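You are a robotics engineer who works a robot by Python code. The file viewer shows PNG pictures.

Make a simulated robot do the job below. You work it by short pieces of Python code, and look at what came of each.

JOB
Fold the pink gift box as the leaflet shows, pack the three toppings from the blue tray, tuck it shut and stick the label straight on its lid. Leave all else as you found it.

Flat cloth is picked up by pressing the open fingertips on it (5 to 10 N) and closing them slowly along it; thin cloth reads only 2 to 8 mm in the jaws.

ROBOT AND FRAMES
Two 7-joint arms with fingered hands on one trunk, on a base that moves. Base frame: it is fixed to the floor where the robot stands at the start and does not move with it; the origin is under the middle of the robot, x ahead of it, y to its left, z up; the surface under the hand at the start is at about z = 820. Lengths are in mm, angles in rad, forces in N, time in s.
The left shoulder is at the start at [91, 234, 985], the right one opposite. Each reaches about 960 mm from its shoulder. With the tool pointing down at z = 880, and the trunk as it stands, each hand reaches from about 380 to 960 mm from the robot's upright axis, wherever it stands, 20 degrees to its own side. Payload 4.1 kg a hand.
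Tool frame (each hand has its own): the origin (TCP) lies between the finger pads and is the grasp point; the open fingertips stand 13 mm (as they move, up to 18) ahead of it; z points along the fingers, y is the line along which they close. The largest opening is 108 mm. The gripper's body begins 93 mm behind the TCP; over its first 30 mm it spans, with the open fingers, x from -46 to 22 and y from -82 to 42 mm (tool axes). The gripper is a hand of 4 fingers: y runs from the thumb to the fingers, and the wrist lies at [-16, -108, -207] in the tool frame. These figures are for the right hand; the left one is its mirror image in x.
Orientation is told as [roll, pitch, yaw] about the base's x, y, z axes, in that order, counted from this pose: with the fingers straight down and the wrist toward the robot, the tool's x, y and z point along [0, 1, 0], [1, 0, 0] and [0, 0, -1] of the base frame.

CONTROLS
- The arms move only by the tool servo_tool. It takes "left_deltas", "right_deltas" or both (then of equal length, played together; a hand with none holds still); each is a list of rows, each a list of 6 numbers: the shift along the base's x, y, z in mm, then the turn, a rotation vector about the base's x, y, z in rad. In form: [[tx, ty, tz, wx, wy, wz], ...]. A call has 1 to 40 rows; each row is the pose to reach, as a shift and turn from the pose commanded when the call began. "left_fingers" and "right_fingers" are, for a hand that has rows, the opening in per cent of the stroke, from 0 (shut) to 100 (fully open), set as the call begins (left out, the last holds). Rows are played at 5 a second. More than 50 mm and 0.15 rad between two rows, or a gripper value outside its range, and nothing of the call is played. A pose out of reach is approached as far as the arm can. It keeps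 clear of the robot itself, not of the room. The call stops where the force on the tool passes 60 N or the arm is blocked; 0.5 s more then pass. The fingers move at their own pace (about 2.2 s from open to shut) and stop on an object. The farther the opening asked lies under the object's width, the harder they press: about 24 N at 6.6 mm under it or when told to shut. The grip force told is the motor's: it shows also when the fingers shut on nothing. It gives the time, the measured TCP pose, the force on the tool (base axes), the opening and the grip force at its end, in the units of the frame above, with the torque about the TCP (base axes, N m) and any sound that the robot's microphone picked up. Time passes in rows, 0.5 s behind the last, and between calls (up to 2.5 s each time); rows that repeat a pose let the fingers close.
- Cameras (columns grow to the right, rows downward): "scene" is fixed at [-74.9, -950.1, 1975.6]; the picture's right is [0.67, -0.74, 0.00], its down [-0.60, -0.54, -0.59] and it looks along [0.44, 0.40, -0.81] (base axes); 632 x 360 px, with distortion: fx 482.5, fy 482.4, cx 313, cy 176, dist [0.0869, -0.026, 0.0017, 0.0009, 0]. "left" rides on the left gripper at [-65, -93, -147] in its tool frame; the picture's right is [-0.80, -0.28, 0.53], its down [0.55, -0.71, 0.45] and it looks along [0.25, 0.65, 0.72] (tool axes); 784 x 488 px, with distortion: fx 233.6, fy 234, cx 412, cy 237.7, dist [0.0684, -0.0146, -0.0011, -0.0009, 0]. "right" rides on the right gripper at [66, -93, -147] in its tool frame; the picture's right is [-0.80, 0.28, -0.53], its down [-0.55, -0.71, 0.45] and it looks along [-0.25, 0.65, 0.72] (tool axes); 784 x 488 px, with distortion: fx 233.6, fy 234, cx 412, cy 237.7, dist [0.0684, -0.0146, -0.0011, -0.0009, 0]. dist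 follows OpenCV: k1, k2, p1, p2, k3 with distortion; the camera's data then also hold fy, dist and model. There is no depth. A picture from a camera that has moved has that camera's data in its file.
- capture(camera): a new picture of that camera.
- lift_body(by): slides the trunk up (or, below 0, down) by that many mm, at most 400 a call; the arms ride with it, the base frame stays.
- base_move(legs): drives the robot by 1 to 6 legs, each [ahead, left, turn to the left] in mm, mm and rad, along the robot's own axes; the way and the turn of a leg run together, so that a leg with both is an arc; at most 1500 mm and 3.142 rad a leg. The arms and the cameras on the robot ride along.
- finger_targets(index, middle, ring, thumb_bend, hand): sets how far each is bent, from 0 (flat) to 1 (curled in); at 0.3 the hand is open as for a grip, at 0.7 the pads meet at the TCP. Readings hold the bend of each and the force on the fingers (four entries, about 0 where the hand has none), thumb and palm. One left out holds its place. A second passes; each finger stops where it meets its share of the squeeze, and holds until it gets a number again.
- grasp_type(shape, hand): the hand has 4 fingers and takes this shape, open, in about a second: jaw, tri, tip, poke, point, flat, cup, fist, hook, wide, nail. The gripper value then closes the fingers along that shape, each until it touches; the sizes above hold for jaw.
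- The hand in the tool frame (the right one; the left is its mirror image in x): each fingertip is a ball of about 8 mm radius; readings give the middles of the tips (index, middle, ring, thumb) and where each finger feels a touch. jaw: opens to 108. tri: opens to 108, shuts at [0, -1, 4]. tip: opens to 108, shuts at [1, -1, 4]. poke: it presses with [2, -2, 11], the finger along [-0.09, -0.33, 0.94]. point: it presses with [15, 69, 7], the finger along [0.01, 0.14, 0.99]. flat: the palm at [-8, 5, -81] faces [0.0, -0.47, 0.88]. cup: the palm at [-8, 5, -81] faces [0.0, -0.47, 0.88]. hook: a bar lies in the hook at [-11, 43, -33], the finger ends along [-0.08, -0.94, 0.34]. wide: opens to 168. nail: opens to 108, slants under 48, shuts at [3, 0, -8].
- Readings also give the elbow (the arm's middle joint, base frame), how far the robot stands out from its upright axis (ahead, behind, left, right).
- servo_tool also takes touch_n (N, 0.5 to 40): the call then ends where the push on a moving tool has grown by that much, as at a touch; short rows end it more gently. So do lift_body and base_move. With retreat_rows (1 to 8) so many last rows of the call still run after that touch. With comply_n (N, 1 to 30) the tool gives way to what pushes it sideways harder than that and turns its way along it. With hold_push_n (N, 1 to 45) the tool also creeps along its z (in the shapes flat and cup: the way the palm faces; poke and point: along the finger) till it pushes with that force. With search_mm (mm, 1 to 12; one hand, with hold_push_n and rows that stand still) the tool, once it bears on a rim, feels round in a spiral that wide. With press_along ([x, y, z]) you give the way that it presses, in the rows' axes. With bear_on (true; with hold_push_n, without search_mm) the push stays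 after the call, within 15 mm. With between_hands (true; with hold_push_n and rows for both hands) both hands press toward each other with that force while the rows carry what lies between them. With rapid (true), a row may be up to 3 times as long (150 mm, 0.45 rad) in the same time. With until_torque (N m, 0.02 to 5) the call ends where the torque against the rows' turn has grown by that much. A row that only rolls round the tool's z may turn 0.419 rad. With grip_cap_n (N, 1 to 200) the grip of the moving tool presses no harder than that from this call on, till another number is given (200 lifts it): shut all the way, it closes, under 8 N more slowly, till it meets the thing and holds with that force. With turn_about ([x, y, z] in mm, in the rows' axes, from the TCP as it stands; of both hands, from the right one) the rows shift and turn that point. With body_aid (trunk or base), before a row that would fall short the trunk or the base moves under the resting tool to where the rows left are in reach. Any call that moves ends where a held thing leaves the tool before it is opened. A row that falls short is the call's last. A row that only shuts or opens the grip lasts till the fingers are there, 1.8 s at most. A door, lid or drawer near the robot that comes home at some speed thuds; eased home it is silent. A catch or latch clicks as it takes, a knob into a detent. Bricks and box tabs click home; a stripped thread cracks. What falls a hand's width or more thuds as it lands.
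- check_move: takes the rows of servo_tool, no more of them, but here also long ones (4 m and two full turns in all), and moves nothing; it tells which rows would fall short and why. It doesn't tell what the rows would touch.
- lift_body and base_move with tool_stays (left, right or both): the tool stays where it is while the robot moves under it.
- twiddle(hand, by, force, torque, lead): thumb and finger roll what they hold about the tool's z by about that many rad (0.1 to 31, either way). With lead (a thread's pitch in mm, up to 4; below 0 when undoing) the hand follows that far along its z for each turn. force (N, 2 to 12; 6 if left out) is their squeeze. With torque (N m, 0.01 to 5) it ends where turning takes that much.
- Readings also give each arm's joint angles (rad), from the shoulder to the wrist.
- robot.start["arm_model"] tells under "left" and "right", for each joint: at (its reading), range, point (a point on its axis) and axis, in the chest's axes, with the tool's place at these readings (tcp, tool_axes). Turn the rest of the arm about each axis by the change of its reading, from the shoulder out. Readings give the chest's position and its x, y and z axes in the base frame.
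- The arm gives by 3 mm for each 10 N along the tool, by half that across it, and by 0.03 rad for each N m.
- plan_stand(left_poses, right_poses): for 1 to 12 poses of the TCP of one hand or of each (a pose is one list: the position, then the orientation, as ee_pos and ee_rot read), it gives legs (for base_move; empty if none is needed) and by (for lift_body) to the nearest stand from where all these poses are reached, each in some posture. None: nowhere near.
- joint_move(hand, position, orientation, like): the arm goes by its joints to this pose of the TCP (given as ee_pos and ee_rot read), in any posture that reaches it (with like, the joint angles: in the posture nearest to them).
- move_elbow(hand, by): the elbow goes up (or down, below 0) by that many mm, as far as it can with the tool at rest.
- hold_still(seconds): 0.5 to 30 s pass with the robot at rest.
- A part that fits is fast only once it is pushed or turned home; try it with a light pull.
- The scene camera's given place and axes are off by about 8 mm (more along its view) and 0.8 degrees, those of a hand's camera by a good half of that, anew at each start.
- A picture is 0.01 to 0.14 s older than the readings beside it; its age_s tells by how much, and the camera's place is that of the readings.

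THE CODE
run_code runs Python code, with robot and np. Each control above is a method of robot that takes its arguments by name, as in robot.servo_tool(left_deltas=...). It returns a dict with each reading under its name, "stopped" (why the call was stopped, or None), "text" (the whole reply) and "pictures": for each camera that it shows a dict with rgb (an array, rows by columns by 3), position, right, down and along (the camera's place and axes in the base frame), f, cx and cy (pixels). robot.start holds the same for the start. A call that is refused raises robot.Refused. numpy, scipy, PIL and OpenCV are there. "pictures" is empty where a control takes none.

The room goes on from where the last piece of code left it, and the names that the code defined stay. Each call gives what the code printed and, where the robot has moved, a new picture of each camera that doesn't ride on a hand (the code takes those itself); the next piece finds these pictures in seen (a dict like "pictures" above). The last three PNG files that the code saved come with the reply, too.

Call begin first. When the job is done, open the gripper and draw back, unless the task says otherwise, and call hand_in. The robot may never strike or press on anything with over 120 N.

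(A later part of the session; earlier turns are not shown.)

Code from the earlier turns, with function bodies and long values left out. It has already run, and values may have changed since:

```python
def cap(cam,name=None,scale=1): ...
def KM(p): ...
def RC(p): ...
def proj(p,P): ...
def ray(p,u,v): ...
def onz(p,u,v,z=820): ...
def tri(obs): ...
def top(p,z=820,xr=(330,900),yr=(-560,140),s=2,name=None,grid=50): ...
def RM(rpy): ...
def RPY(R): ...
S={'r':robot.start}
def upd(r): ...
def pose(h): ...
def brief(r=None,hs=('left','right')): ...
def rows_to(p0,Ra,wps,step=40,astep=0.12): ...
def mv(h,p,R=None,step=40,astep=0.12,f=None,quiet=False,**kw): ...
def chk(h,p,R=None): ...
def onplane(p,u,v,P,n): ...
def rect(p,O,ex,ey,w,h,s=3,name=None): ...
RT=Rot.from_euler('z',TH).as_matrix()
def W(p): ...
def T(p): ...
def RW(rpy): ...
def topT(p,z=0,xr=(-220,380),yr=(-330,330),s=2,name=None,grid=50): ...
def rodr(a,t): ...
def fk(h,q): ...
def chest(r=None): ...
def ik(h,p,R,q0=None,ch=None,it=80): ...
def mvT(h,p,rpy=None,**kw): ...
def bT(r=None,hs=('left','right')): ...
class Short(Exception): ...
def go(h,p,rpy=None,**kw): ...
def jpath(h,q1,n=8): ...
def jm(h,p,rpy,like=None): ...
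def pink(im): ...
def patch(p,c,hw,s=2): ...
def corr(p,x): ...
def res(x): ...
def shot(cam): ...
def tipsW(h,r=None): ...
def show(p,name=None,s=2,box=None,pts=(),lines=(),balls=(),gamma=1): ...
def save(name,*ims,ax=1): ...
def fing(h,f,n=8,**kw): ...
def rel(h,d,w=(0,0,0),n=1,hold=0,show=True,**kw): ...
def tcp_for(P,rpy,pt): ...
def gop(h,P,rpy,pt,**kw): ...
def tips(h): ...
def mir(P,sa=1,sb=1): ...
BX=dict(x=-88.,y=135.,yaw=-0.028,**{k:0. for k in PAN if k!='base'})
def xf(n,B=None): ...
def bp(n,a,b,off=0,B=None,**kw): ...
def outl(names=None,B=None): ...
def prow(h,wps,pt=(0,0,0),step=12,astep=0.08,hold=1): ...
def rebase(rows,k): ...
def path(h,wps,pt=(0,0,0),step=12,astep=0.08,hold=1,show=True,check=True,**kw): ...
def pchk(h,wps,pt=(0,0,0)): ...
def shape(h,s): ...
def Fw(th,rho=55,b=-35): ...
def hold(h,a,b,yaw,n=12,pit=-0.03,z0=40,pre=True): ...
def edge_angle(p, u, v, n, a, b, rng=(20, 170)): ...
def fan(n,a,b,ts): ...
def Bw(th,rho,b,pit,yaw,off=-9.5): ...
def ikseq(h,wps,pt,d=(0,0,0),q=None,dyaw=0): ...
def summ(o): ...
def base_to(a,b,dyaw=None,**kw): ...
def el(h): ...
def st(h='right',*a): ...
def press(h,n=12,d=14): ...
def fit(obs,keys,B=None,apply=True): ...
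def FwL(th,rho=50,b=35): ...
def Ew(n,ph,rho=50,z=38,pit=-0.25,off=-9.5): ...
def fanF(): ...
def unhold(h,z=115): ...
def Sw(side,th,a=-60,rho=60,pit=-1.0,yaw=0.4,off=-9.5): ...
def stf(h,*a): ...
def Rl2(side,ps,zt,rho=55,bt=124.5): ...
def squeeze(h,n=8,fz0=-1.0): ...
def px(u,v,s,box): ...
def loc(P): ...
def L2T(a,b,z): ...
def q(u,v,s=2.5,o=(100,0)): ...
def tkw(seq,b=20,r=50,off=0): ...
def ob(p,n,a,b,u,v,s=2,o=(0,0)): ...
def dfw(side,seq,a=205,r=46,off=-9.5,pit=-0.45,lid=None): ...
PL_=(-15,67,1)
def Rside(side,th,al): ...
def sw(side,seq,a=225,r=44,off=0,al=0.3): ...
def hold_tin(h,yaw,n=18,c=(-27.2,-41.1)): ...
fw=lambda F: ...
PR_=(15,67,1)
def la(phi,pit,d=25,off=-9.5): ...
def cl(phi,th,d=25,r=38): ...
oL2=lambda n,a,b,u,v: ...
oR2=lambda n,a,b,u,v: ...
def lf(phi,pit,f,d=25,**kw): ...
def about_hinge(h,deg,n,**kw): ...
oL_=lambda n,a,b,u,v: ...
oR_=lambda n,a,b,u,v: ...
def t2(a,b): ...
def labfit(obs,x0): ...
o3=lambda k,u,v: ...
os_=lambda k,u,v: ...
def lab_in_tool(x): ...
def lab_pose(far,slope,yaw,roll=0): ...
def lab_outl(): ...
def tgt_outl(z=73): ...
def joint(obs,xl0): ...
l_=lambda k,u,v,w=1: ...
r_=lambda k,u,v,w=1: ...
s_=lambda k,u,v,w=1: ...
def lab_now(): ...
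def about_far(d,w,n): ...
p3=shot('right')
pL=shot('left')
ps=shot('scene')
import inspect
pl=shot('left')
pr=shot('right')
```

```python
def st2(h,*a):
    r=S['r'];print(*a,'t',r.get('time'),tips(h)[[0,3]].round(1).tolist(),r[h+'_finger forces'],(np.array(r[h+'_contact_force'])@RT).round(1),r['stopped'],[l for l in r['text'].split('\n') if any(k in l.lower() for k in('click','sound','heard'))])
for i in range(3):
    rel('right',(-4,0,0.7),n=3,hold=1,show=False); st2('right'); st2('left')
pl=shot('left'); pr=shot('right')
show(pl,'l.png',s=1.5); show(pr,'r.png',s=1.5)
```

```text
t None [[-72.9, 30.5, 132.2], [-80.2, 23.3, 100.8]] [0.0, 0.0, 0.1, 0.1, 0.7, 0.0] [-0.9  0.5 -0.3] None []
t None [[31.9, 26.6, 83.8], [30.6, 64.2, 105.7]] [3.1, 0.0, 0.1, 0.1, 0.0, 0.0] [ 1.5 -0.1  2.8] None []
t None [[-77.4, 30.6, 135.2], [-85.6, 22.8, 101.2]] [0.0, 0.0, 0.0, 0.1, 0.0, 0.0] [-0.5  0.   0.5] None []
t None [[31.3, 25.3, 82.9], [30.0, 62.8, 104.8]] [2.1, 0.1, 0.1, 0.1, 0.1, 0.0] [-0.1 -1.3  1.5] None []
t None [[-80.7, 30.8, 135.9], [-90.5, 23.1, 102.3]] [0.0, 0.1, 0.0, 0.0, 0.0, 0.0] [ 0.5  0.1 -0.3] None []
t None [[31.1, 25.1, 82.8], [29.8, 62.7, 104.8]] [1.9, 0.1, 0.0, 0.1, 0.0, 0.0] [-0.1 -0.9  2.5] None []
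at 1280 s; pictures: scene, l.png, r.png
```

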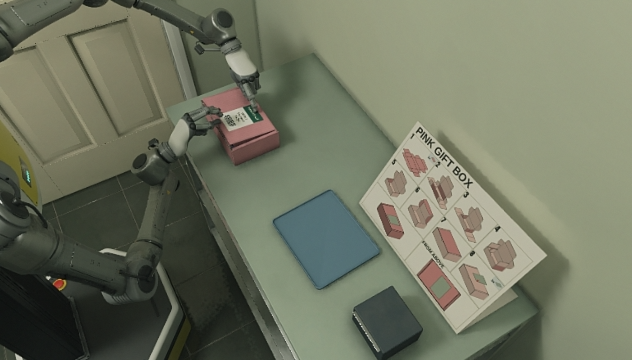

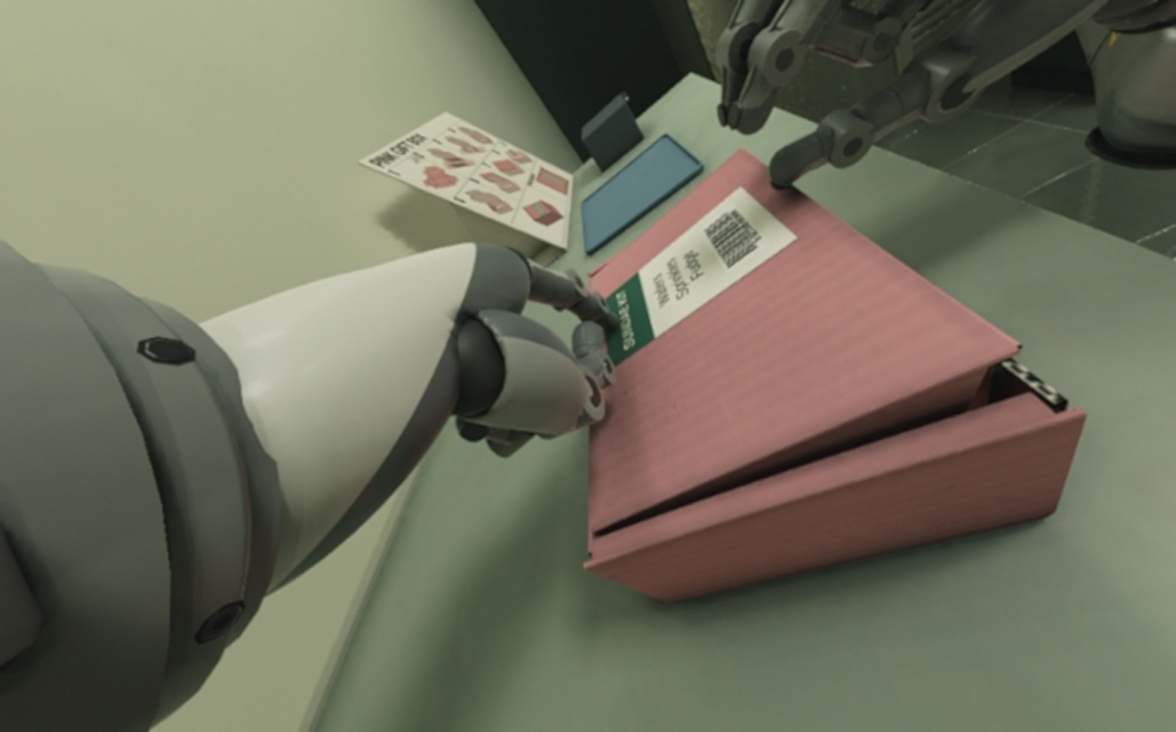

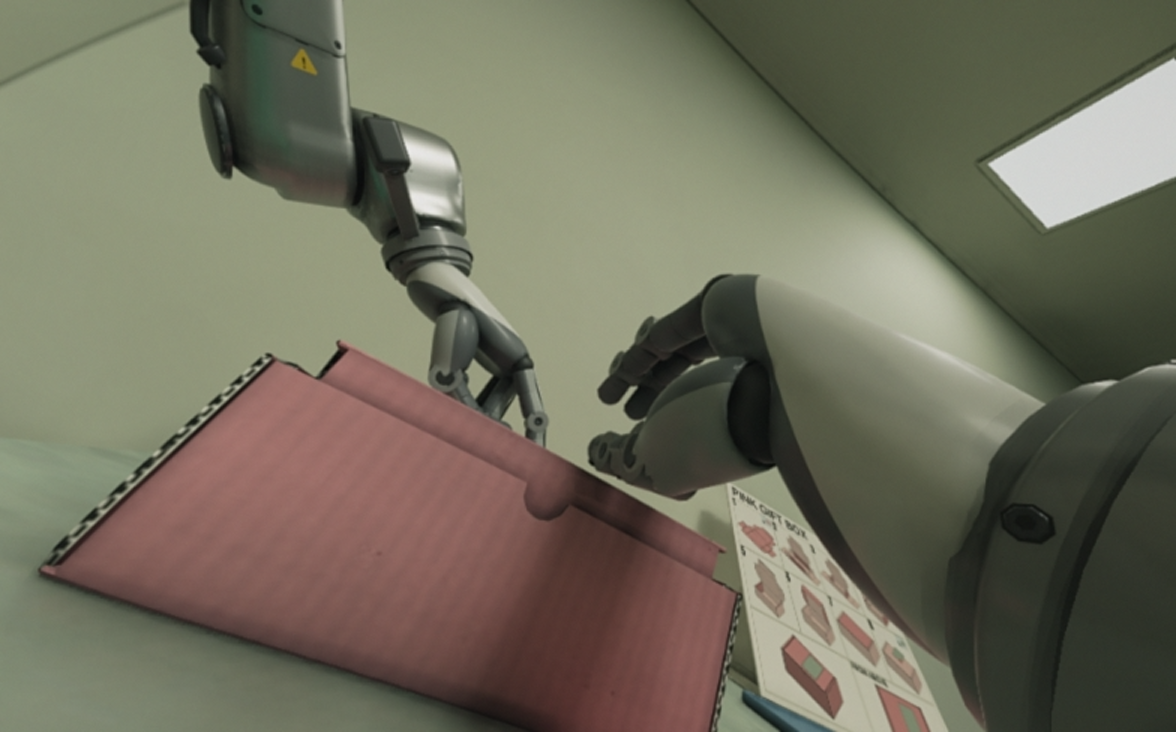

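```python
rel('right',(-35,0,20),n=5,hold=1,show=False); st2('right')
print(T(pose('right')[0]))
try:
    path('right',[((-140,-80,160),[0,-0.9,0.3]),((-110,-150,160),[0,-0.2,0.75])],step=15,astep=0.09)
except Short as e: print('Short',e)
shape('right','point')
st2('right'); st2('left'); print(el('right'))
pl=shot('left'); pr=shot('right')
show(pl,'l.png',s=1.5); show(pr,'r.png',s=1.5)
```

```text
t None [[-115.7, 30.8, 155.9], [-125.5, 23.1, 122.4]] [0.1, 0.0, 0.1, 0.0, 0.0, 0.0] [-0.3 -1.1  0. ] None []
[-127.09   21.86  129.4 ]
t 1286.5 right [-109.2 -149.8  160.4] [-0.003, -0.202, 0.748] F [-0.5 -0.5  0. ] w 19.9 gf 0.1 ff [0.0, 0.0, 0.1, 0.1, 0.0, 0.0] 
t None [[-70.2, -93.4, 174.2], [-95.1, -121.8, 196.1]] [0.0, 0.0, 0.1, 0.0, 0.1, 0.1] [0.9 0.1 0.7] None []
t None [[31.2, 25.0, 83.0], [29.9, 63.8, 104.4]] [2.6, 0.0, 0.1, 0.0, 0.1, 0.0] [0.4 0.3 3.3] None []
[-377. -560.  294.]
at 1289 s; pictures: scene, l.png, r.png
```

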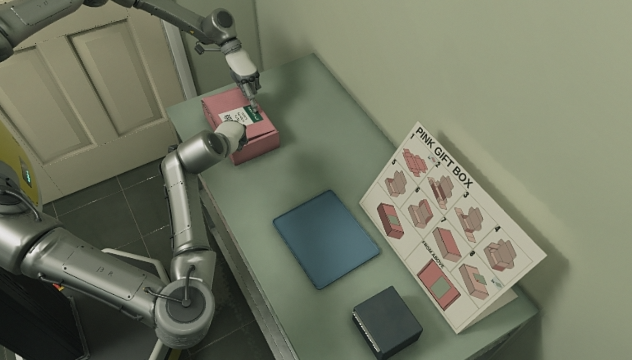

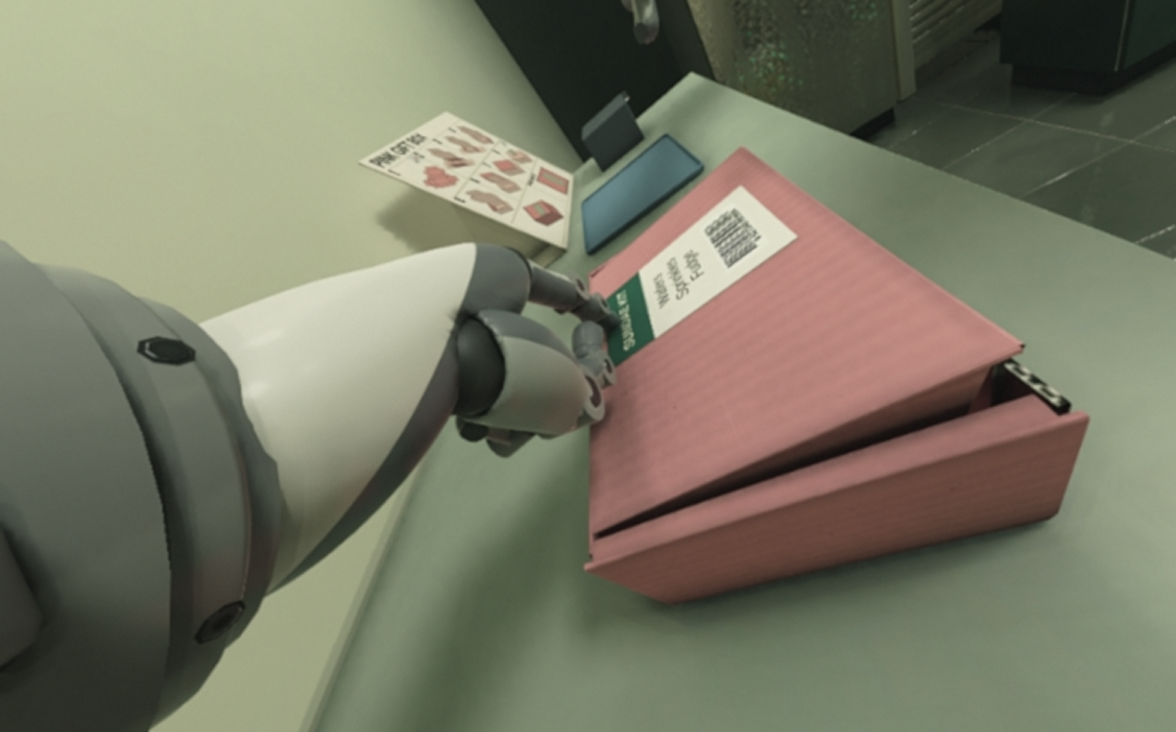

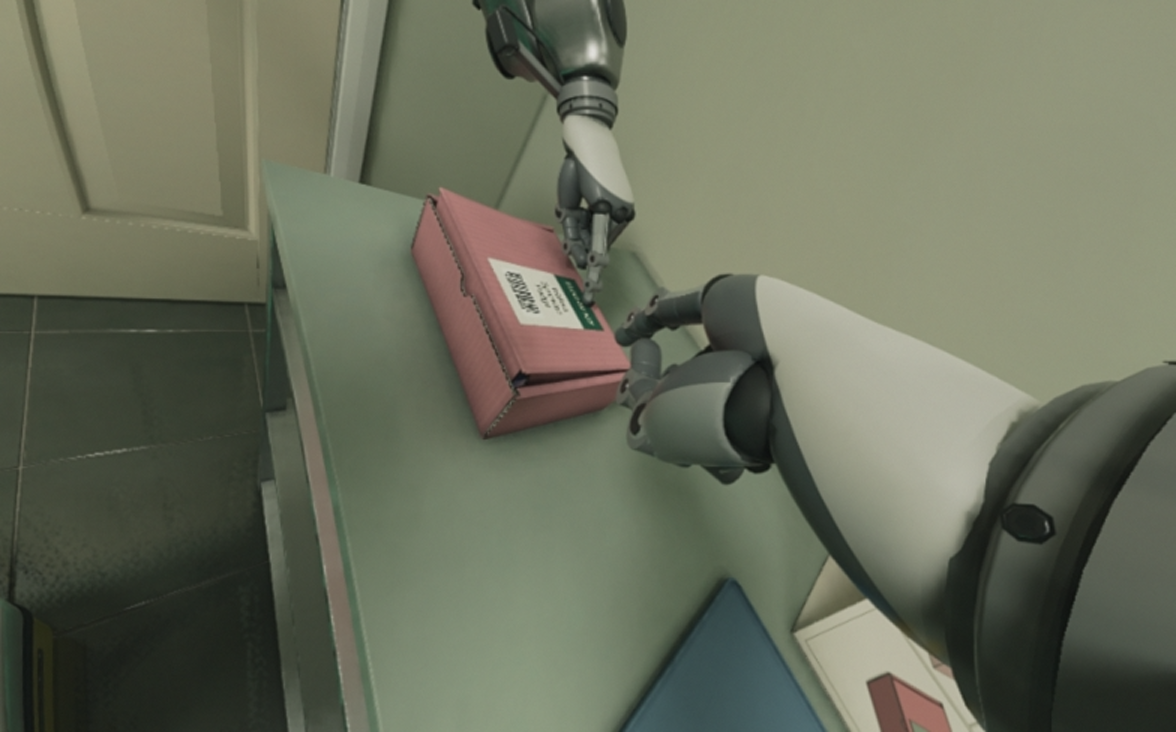

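```python
path('right',[((-82,-32,125),[0,-0.2,0.75]),((-82,-32,101),None)],pt=PR_,step=10)
st2('right')
for i in range(14):
    r=rel('right',(0,0,-2),n=1,hold=2,show=False); st2('right')
    F=(np.array(r['right_contact_force'])@RT)
    if r['right_finger forces'][0]>6 or F[2]>7: break
st2('left')
pl=shot('left'); pr=shot('right')
show(pl,'l.png',s=1.5); show(pr,'r.png',s=1.5)
```

```text
t 1291.6 right [-118.7  -87.4   87.9] [-0.002, -0.202, 0.746] F [-0.  -0.5  0.6] w 103.6 gf 0.0 ff [0.1, 0.1, 0.0, 0.1, 0.0, 0.0] 
t None [[-79.7, -31.2, 101.7], [-104.8, -59.6, 123.5]] [0.1, 0.1, 0.0, 0.1, 0.0, 0.0] [-0.  -0.5  0.6] None []
t None [[-81.6, -31.6, 100.7], [-106.6, -60.0, 122.5]] [0.0, 0.0, 0.1, 0.1, 0.0, 0.0] [ 0.3 -0.1 -0.1] None []
t None [[-82.6, -31.9, 97.7], [-107.6, -60.4, 119.5]] [0.0, 0.0, 0.0, 0.0, 0.1, 0.0] [-0.7  0.1 -0.3] None []
t None [[-80.5, -30.8, 96.7], [-105.4, -59.3, 118.5]] [0.2, 0.0, 0.0, 0.1, 0.1, 0.0] [-0.   0.1  0.2] None []
t None [[-83.6, -31.6, 93.2], [-107.6, -59.1, 115.9]] [0.3, 0.0, 0.0, 0.0, 0.0, 0.0] [0.  0.5 0.4] None []
t None [[-81.4, -31.0, 93.2], [-106.4, -59.1, 114.9]] [0.3, 0.0, 0.0, 0.0, 0.0, 0.1] [ 0.  -0.1  0.8] None []
t None [[-81.4, -32.5, 91.5], [-106.4, -60.5, 113.2]] [0.5, 0.0, 0.0, 0.0, 0.1, 0.1] [-0.1 -1.   0.5] None []
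t None [[-81.7, -31.0, 90.4], [-106.7, -59.8, 111.3]] [0.1, 0.0, 0.0, 0.0, 0.0, 0.0] [0.3 0.6 0.3] None []
t None [[-81.0, -30.5, 87.4], [-106.4, -58.1, 109.1]] [0.5, 0.0, 0.0, 0.0, 0.0, 0.1] [-0.5 -0.3  0.5] None []
t None [[-82.8, -33.3, 83.1], [-107.8, -60.1, 106.3]] [0.6, 0.0, 0.1, 0.1, 0.0, 0.0] [1.3 1.3 0.6] None []
t None [[-83.2, -33.0, 82.2], [-106.6, -60.0, 104.8]] [0.7, 0.0, 0.0, 0.1, 0.0, 0.0] [0.4 0.6 1. ] None []
t None [[-83.2, -32.7, 80.4], [-106.6, -59.7, 103.0]] [0.8, 0.0, 0.1, 0.0, 0.0, 0.1] [-0.  -0.2  1. ] None []
t None [[-81.0, -31.0, 78.6], [-105.8, -59.5, 101.6]] [0.5, 0.0, 0.0, 0.0, 0.0, 0.0] [ 0.  -0.1  0.8] None []
t None [[-81.9, -30.1, 74.1], [-106.8, -58.5, 97.0]] [0.9, 0.0, 0.0, 0.0, 0.1, 0.0] [0.8 0.1 0.7] None []
t None [[-81.9, -31.7, 74.7], [-106.8, -60.1, 97.6]] [1.2, 0.0, 0.0, 0.1, 0.0, 0.0] [-0.6  0.6  1.3] None []
t None [[31.8, 23.8, 81.4], [30.6, 62.8, 102.9]] [0.0, 0.1, 0.1, 0.0, 0.0, 0.0] [-0.9  0.   0.1] None []
at 1304 s; pictures: scene, l.png, r.png
```

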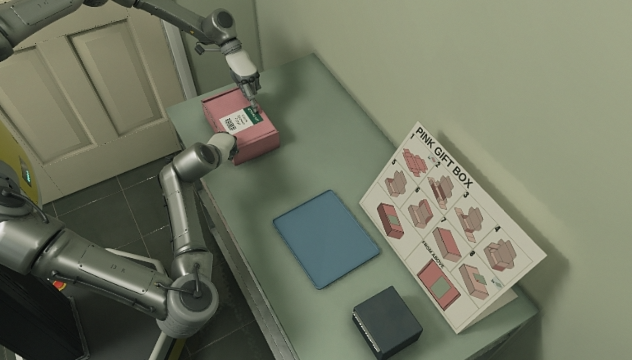

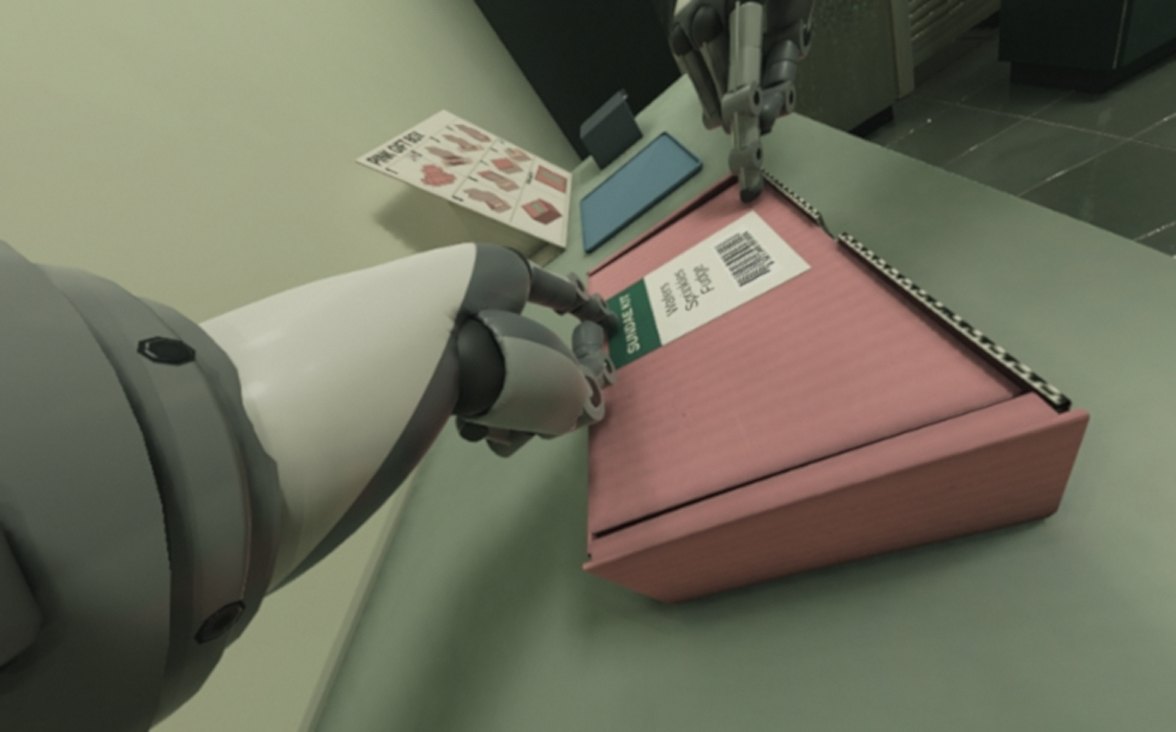

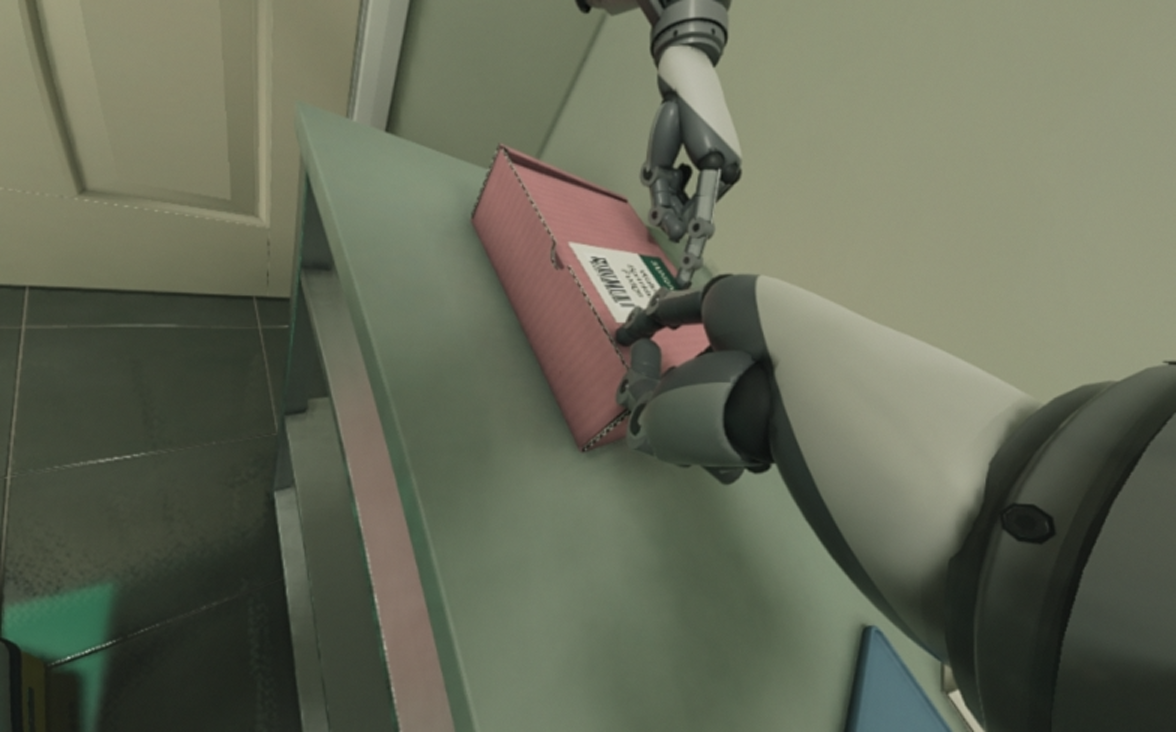

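```python
show(pl,'l.png',s=4,box=(470,90,760,370))
show(pr,'r.png',s=5,box=(290,80,490,310))
print(BX)
import os
print(sorted(os.listdir('.'))[:100])
```

```text
{'x': np.float64(-21.41359229236299), 'y': np.float64(41.68322012852924), 'yaw': np.float64(-0.003043594400876635), 'F': 90, 'B': 90, 'lid': 90.5, 'tuck': 96, 'eFL': 90, 'eBL': 90, 'dL': np.float64(92.65449498162548), 'oL': 90, 'sL': 90, 'iL': 90, 'eFR': 90, 'eBR': 90, 'dR': np.float64(93.84752083870885), 'oR': 90, 'sR': 90, 'iR': 90}
['.link', '.mark', '.new', '.shown', 'a.png', 'b.png', 'c.png', 'l.png', 'leaf.png', 'left.png', 'now.json', 'pics', 'printed.txt', 'r.png', 'right.png', 'scene.png', 't0.png', 't1.png', 't2.png']
at 1304 s; pictures: l.png, r.png
```

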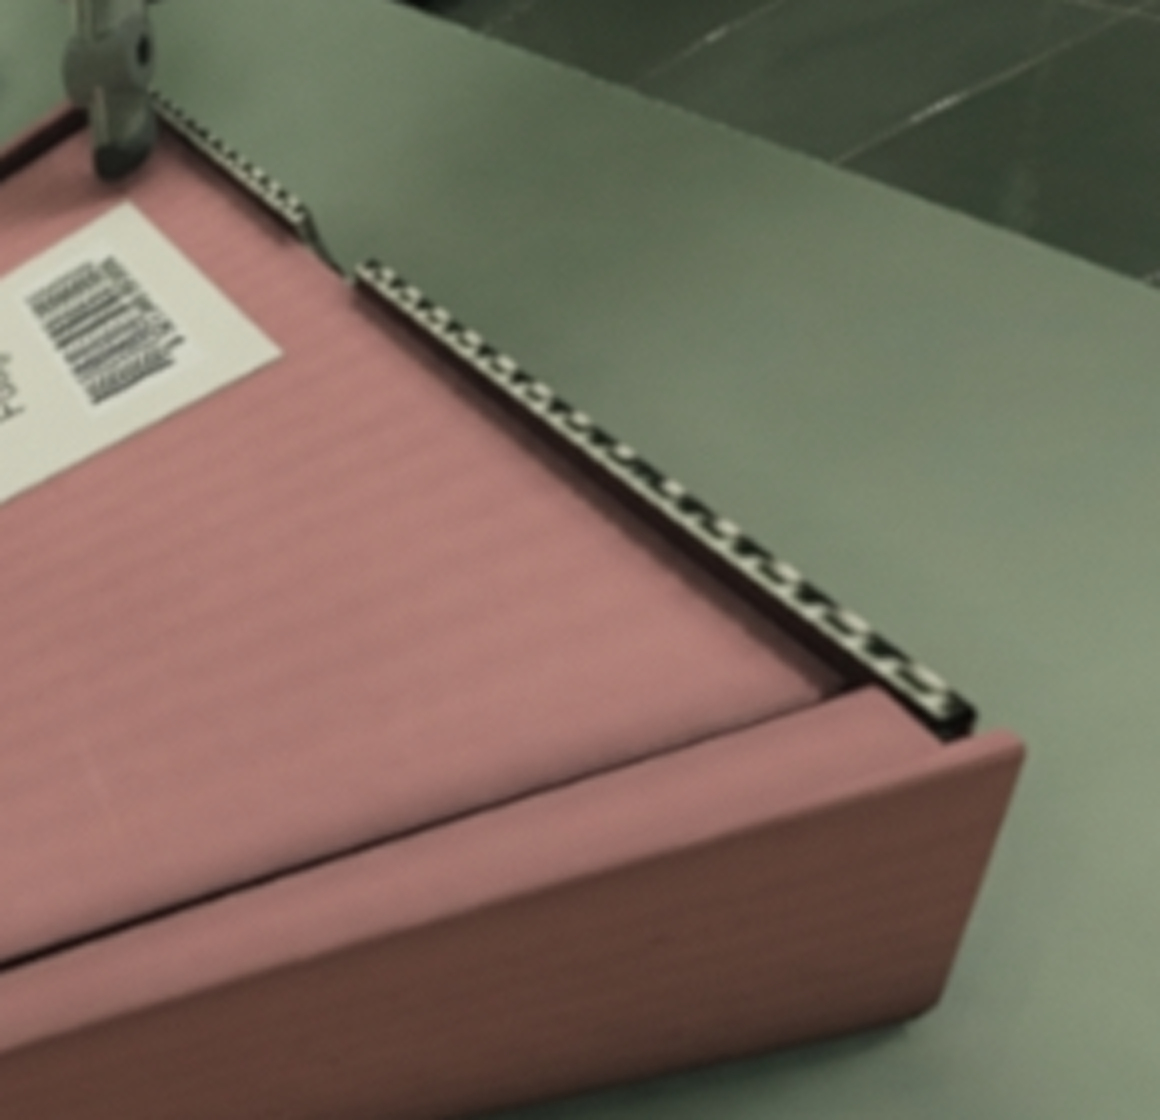

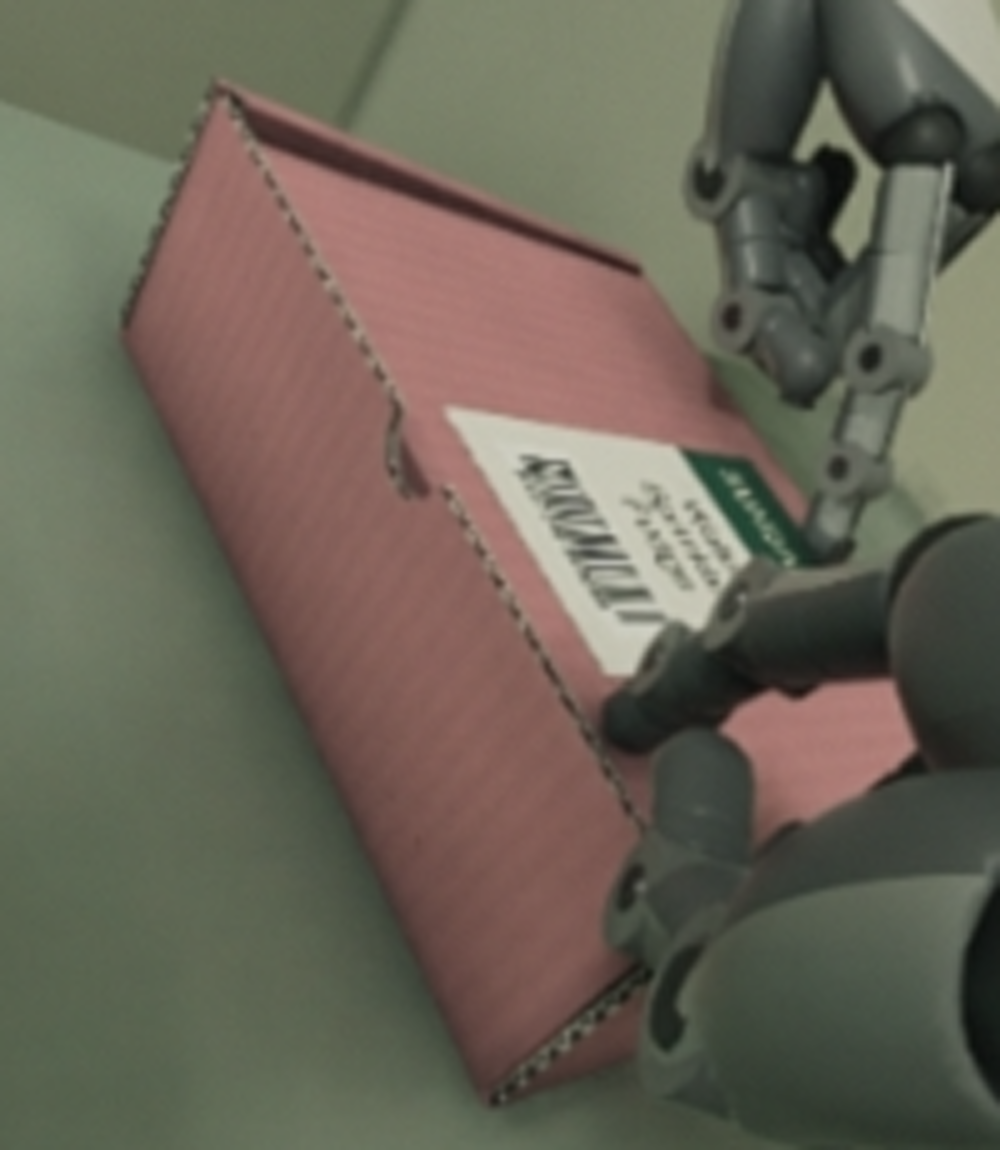

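View leaf.png

```text
The path leaf.png is not an absolute path, it should start with `/`. Maybe you meant /leaf.png?
```

```python
from PIL import Image
im=Image.open('leaf.png'); print(im.size, os.getcwd()); im.save('a.png')
```

```text
(1500, 1080) /workdir/runs/start0
at 1304 s; pictures: a.png
```

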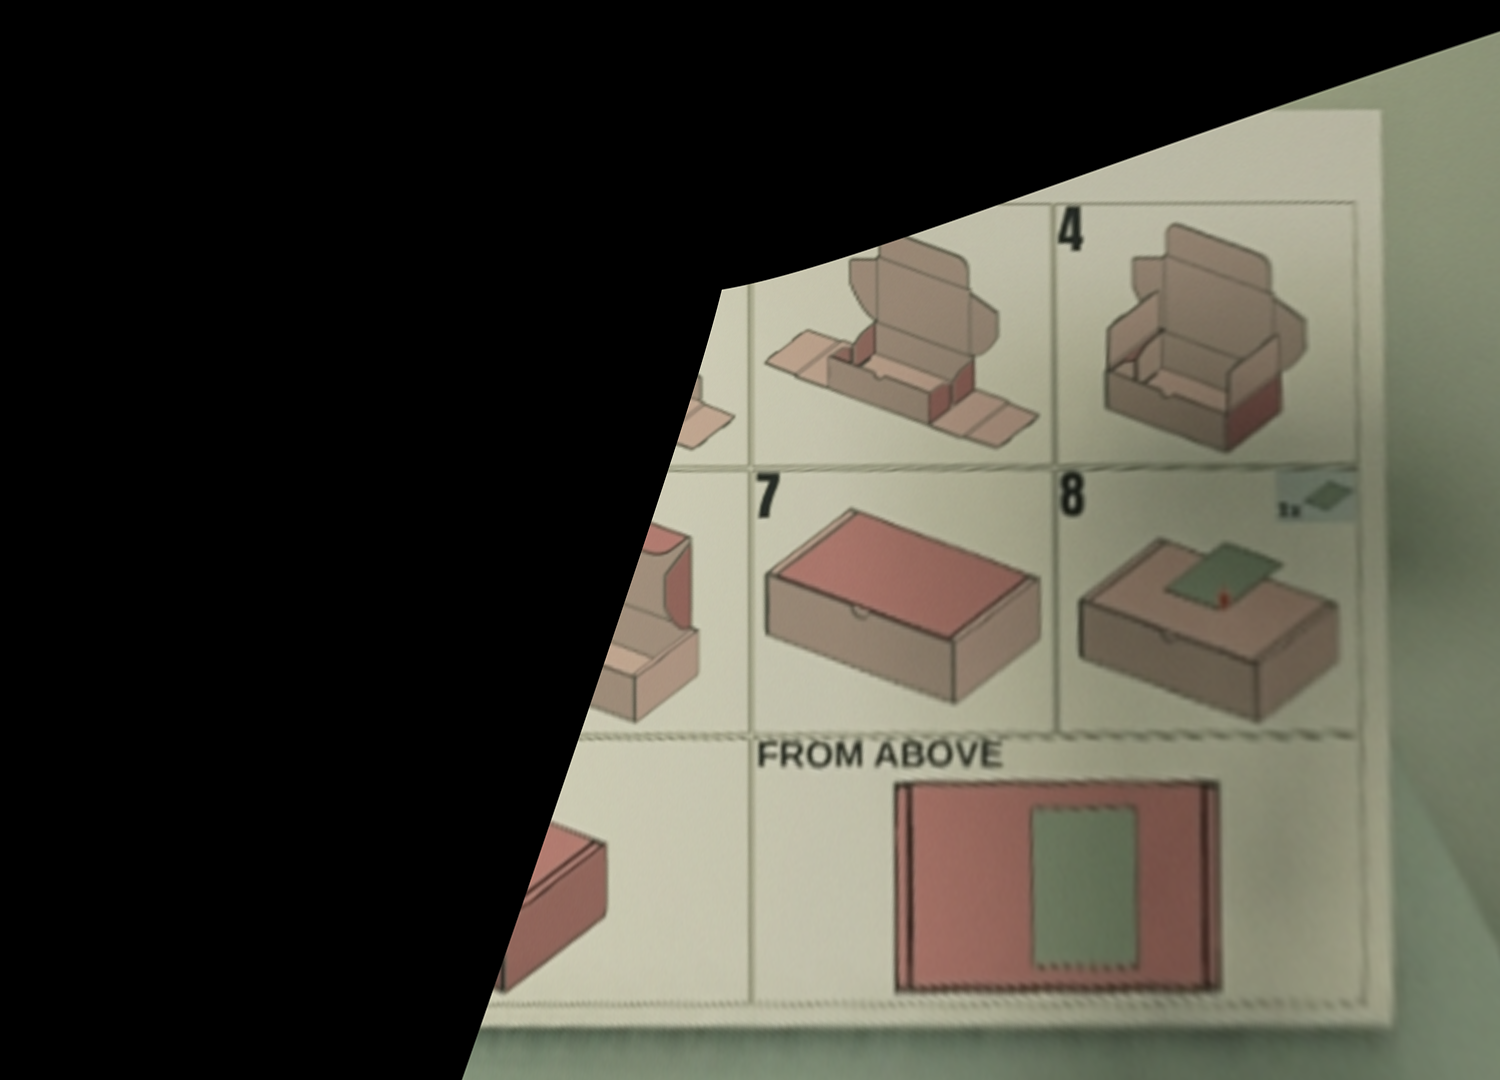

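```python
for i in range(8):
    r=rel('right',(0,0,2),n=1,hold=2,show=False); st2('right')
r=rel('right',(0,0,15),n=3,hold=2,show=False); st2('right'); st2('left')
pl=shot('left'); pr=shot('right')
show(pl,'l.png',s=3,box=(370,80,760,420))
show(pr,'r.png',s=5,box=(290,80,490,310))
```

```text
t None [[-81.5, -30.4, 77.4], [-105.9, -58.7, 100.2]] [0.9, 0.0, 0.0, 0.0, 0.1, 0.1] [ 0.5 -0.   0.9] None []
t None [[-80.4, -30.5, 79.3], [-106.2, -59.5, 101.0]] [0.4, 0.1, 0.0, 0.0, 0.0, 0.0] [-0.3  0.9  0.6] None []
t None [[-83.0, -31.7, 78.6], [-106.7, -59.2, 101.1]] [0.7, 0.0, 0.0, 0.1, 0.0, 0.1] [0.2 0.4 0.4] None []
t None [[-81.0, -31.1, 82.8], [-105.9, -59.8, 104.8]] [0.4, 0.0, 0.0, 0.0, 0.0, 0.1] [-0.5  1.1  0.4] None []
t None [[-80.3, -29.9, 85.4], [-106.3, -59.3, 106.1]] [0.4, 0.1, 0.1, 0.1, 0.0, 0.0] [0.3 0.5 0.4] None []
t None [[-81.1, -32.5, 86.8], [-105.1, -59.5, 108.8]] [0.5, 0.1, 0.1, 0.0, 0.0, 0.1] [ 0.4 -1.1  0.9] None []
t None [[-81.7, -32.2, 86.7], [-106.6, -60.7, 108.8]] [0.4, 0.0, 0.0, 0.0, 0.0, 0.0] [ 0.2 -0.5  0.6] None []
t None [[-81.5, -30.8, 90.9], [-106.4, -59.2, 113.0]] [0.2, 0.0, 0.0, 0.0, 0.0, 0.0] [-0.1  0.3  0. ] None []
t None [[-81.2, -31.9, 105.7], [-106.1, -60.4, 127.8]] [0.0, 0.1, 0.0, 0.0, 0.0, 0.1] [-0.1 -0.6  0.4] None []
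t None [[32.0, 23.7, 82.1], [30.7, 62.9, 103.6]] [1.9, 0.0, 0.0, 0.0, 0.0, 0.1] [ 0.7 -0.6  1.6] None []
at 1312 s; pictures: scene, l.png, r.png
```

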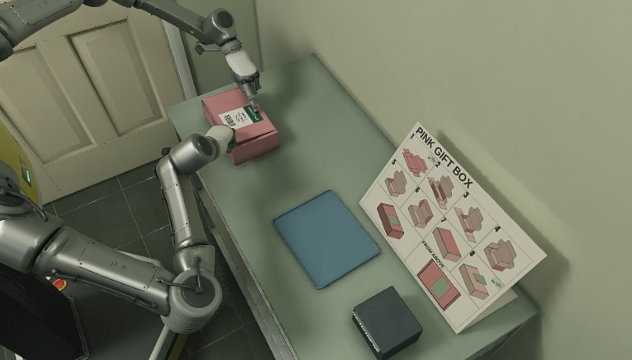

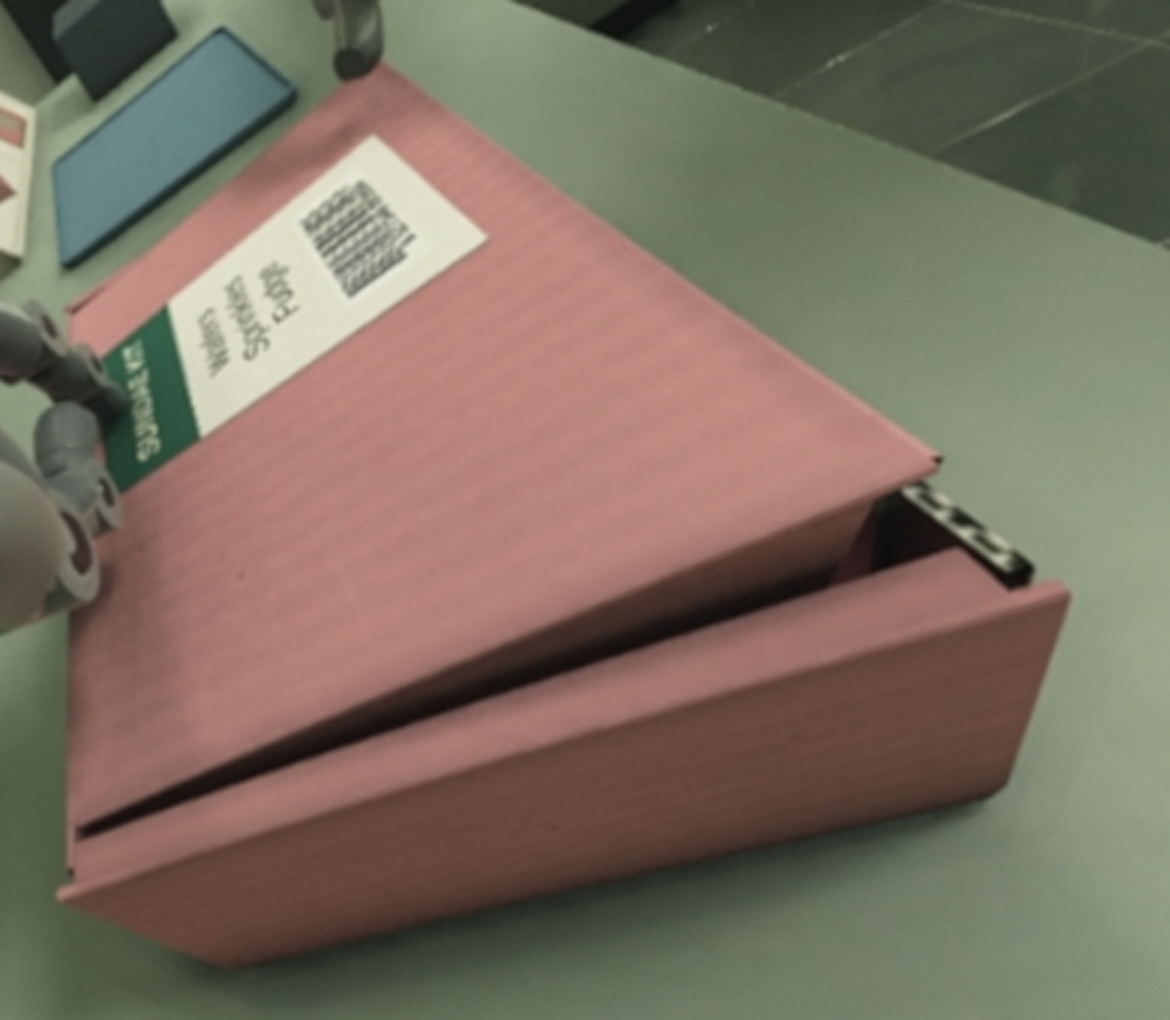

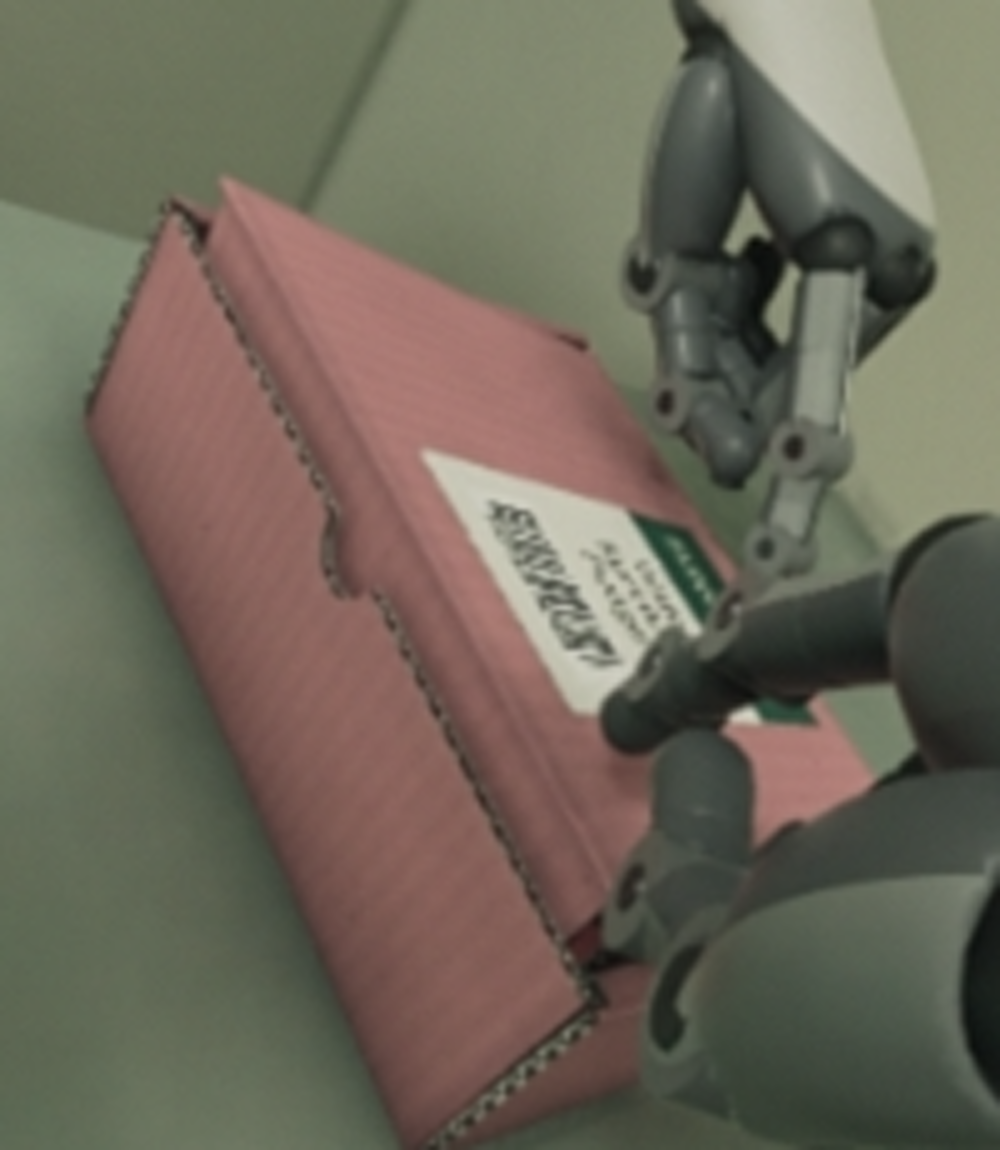

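```python
r=rel('left',(0,0,6),n=3,hold=1,show=False); st2('left')
r=rel('left',(0,0,20),n=3,hold=1,show=False); st2('left')
path('right',[((-82,-60,150),None)],pt=PR_)
path('left',[((55,135,135),[0,-0.2,-1.45])],pt=PL_)
pl=shot('left'); pr=shot('right')
show(pl,'l.png',s=2)
show(pr,'r.png',s=5,box=(290,80,490,330))
```

```text
t None [[31.4, 24.2, 88.2], [30.7, 62.1, 110.2]] [0.0, 0.1, 0.0, 0.0, 0.0, 0.0] [-0.  -1.3 -0.9] None []
t None [[32.6, 24.4, 107.5], [31.8, 62.4, 129.5]] [0.0, 0.2, 0.0, 0.0, 0.1, 0.0] [ 0.1 -0.1  0.6] None []
t 1315.9 right [-120.1 -117.   138.3] [-0.002, -0.199, 0.747] F [0.2 0.4 0.1] w 0.0 gf 0.0 ff [0.0, 0.0, 0.0, 0.0, 0.0, 0.0] 
t 1318.2 left [ 59.9 204.3 123. ] [0.005, -0.2, -1.452] F [ 0.1  0.8 -0.1] w 0.2 gf 0.1 ff [0.1, 0.0, 0.1, 0.0, 0.1, 0.1]
at 1318 s; pictures: scene, l.png, r.png
```

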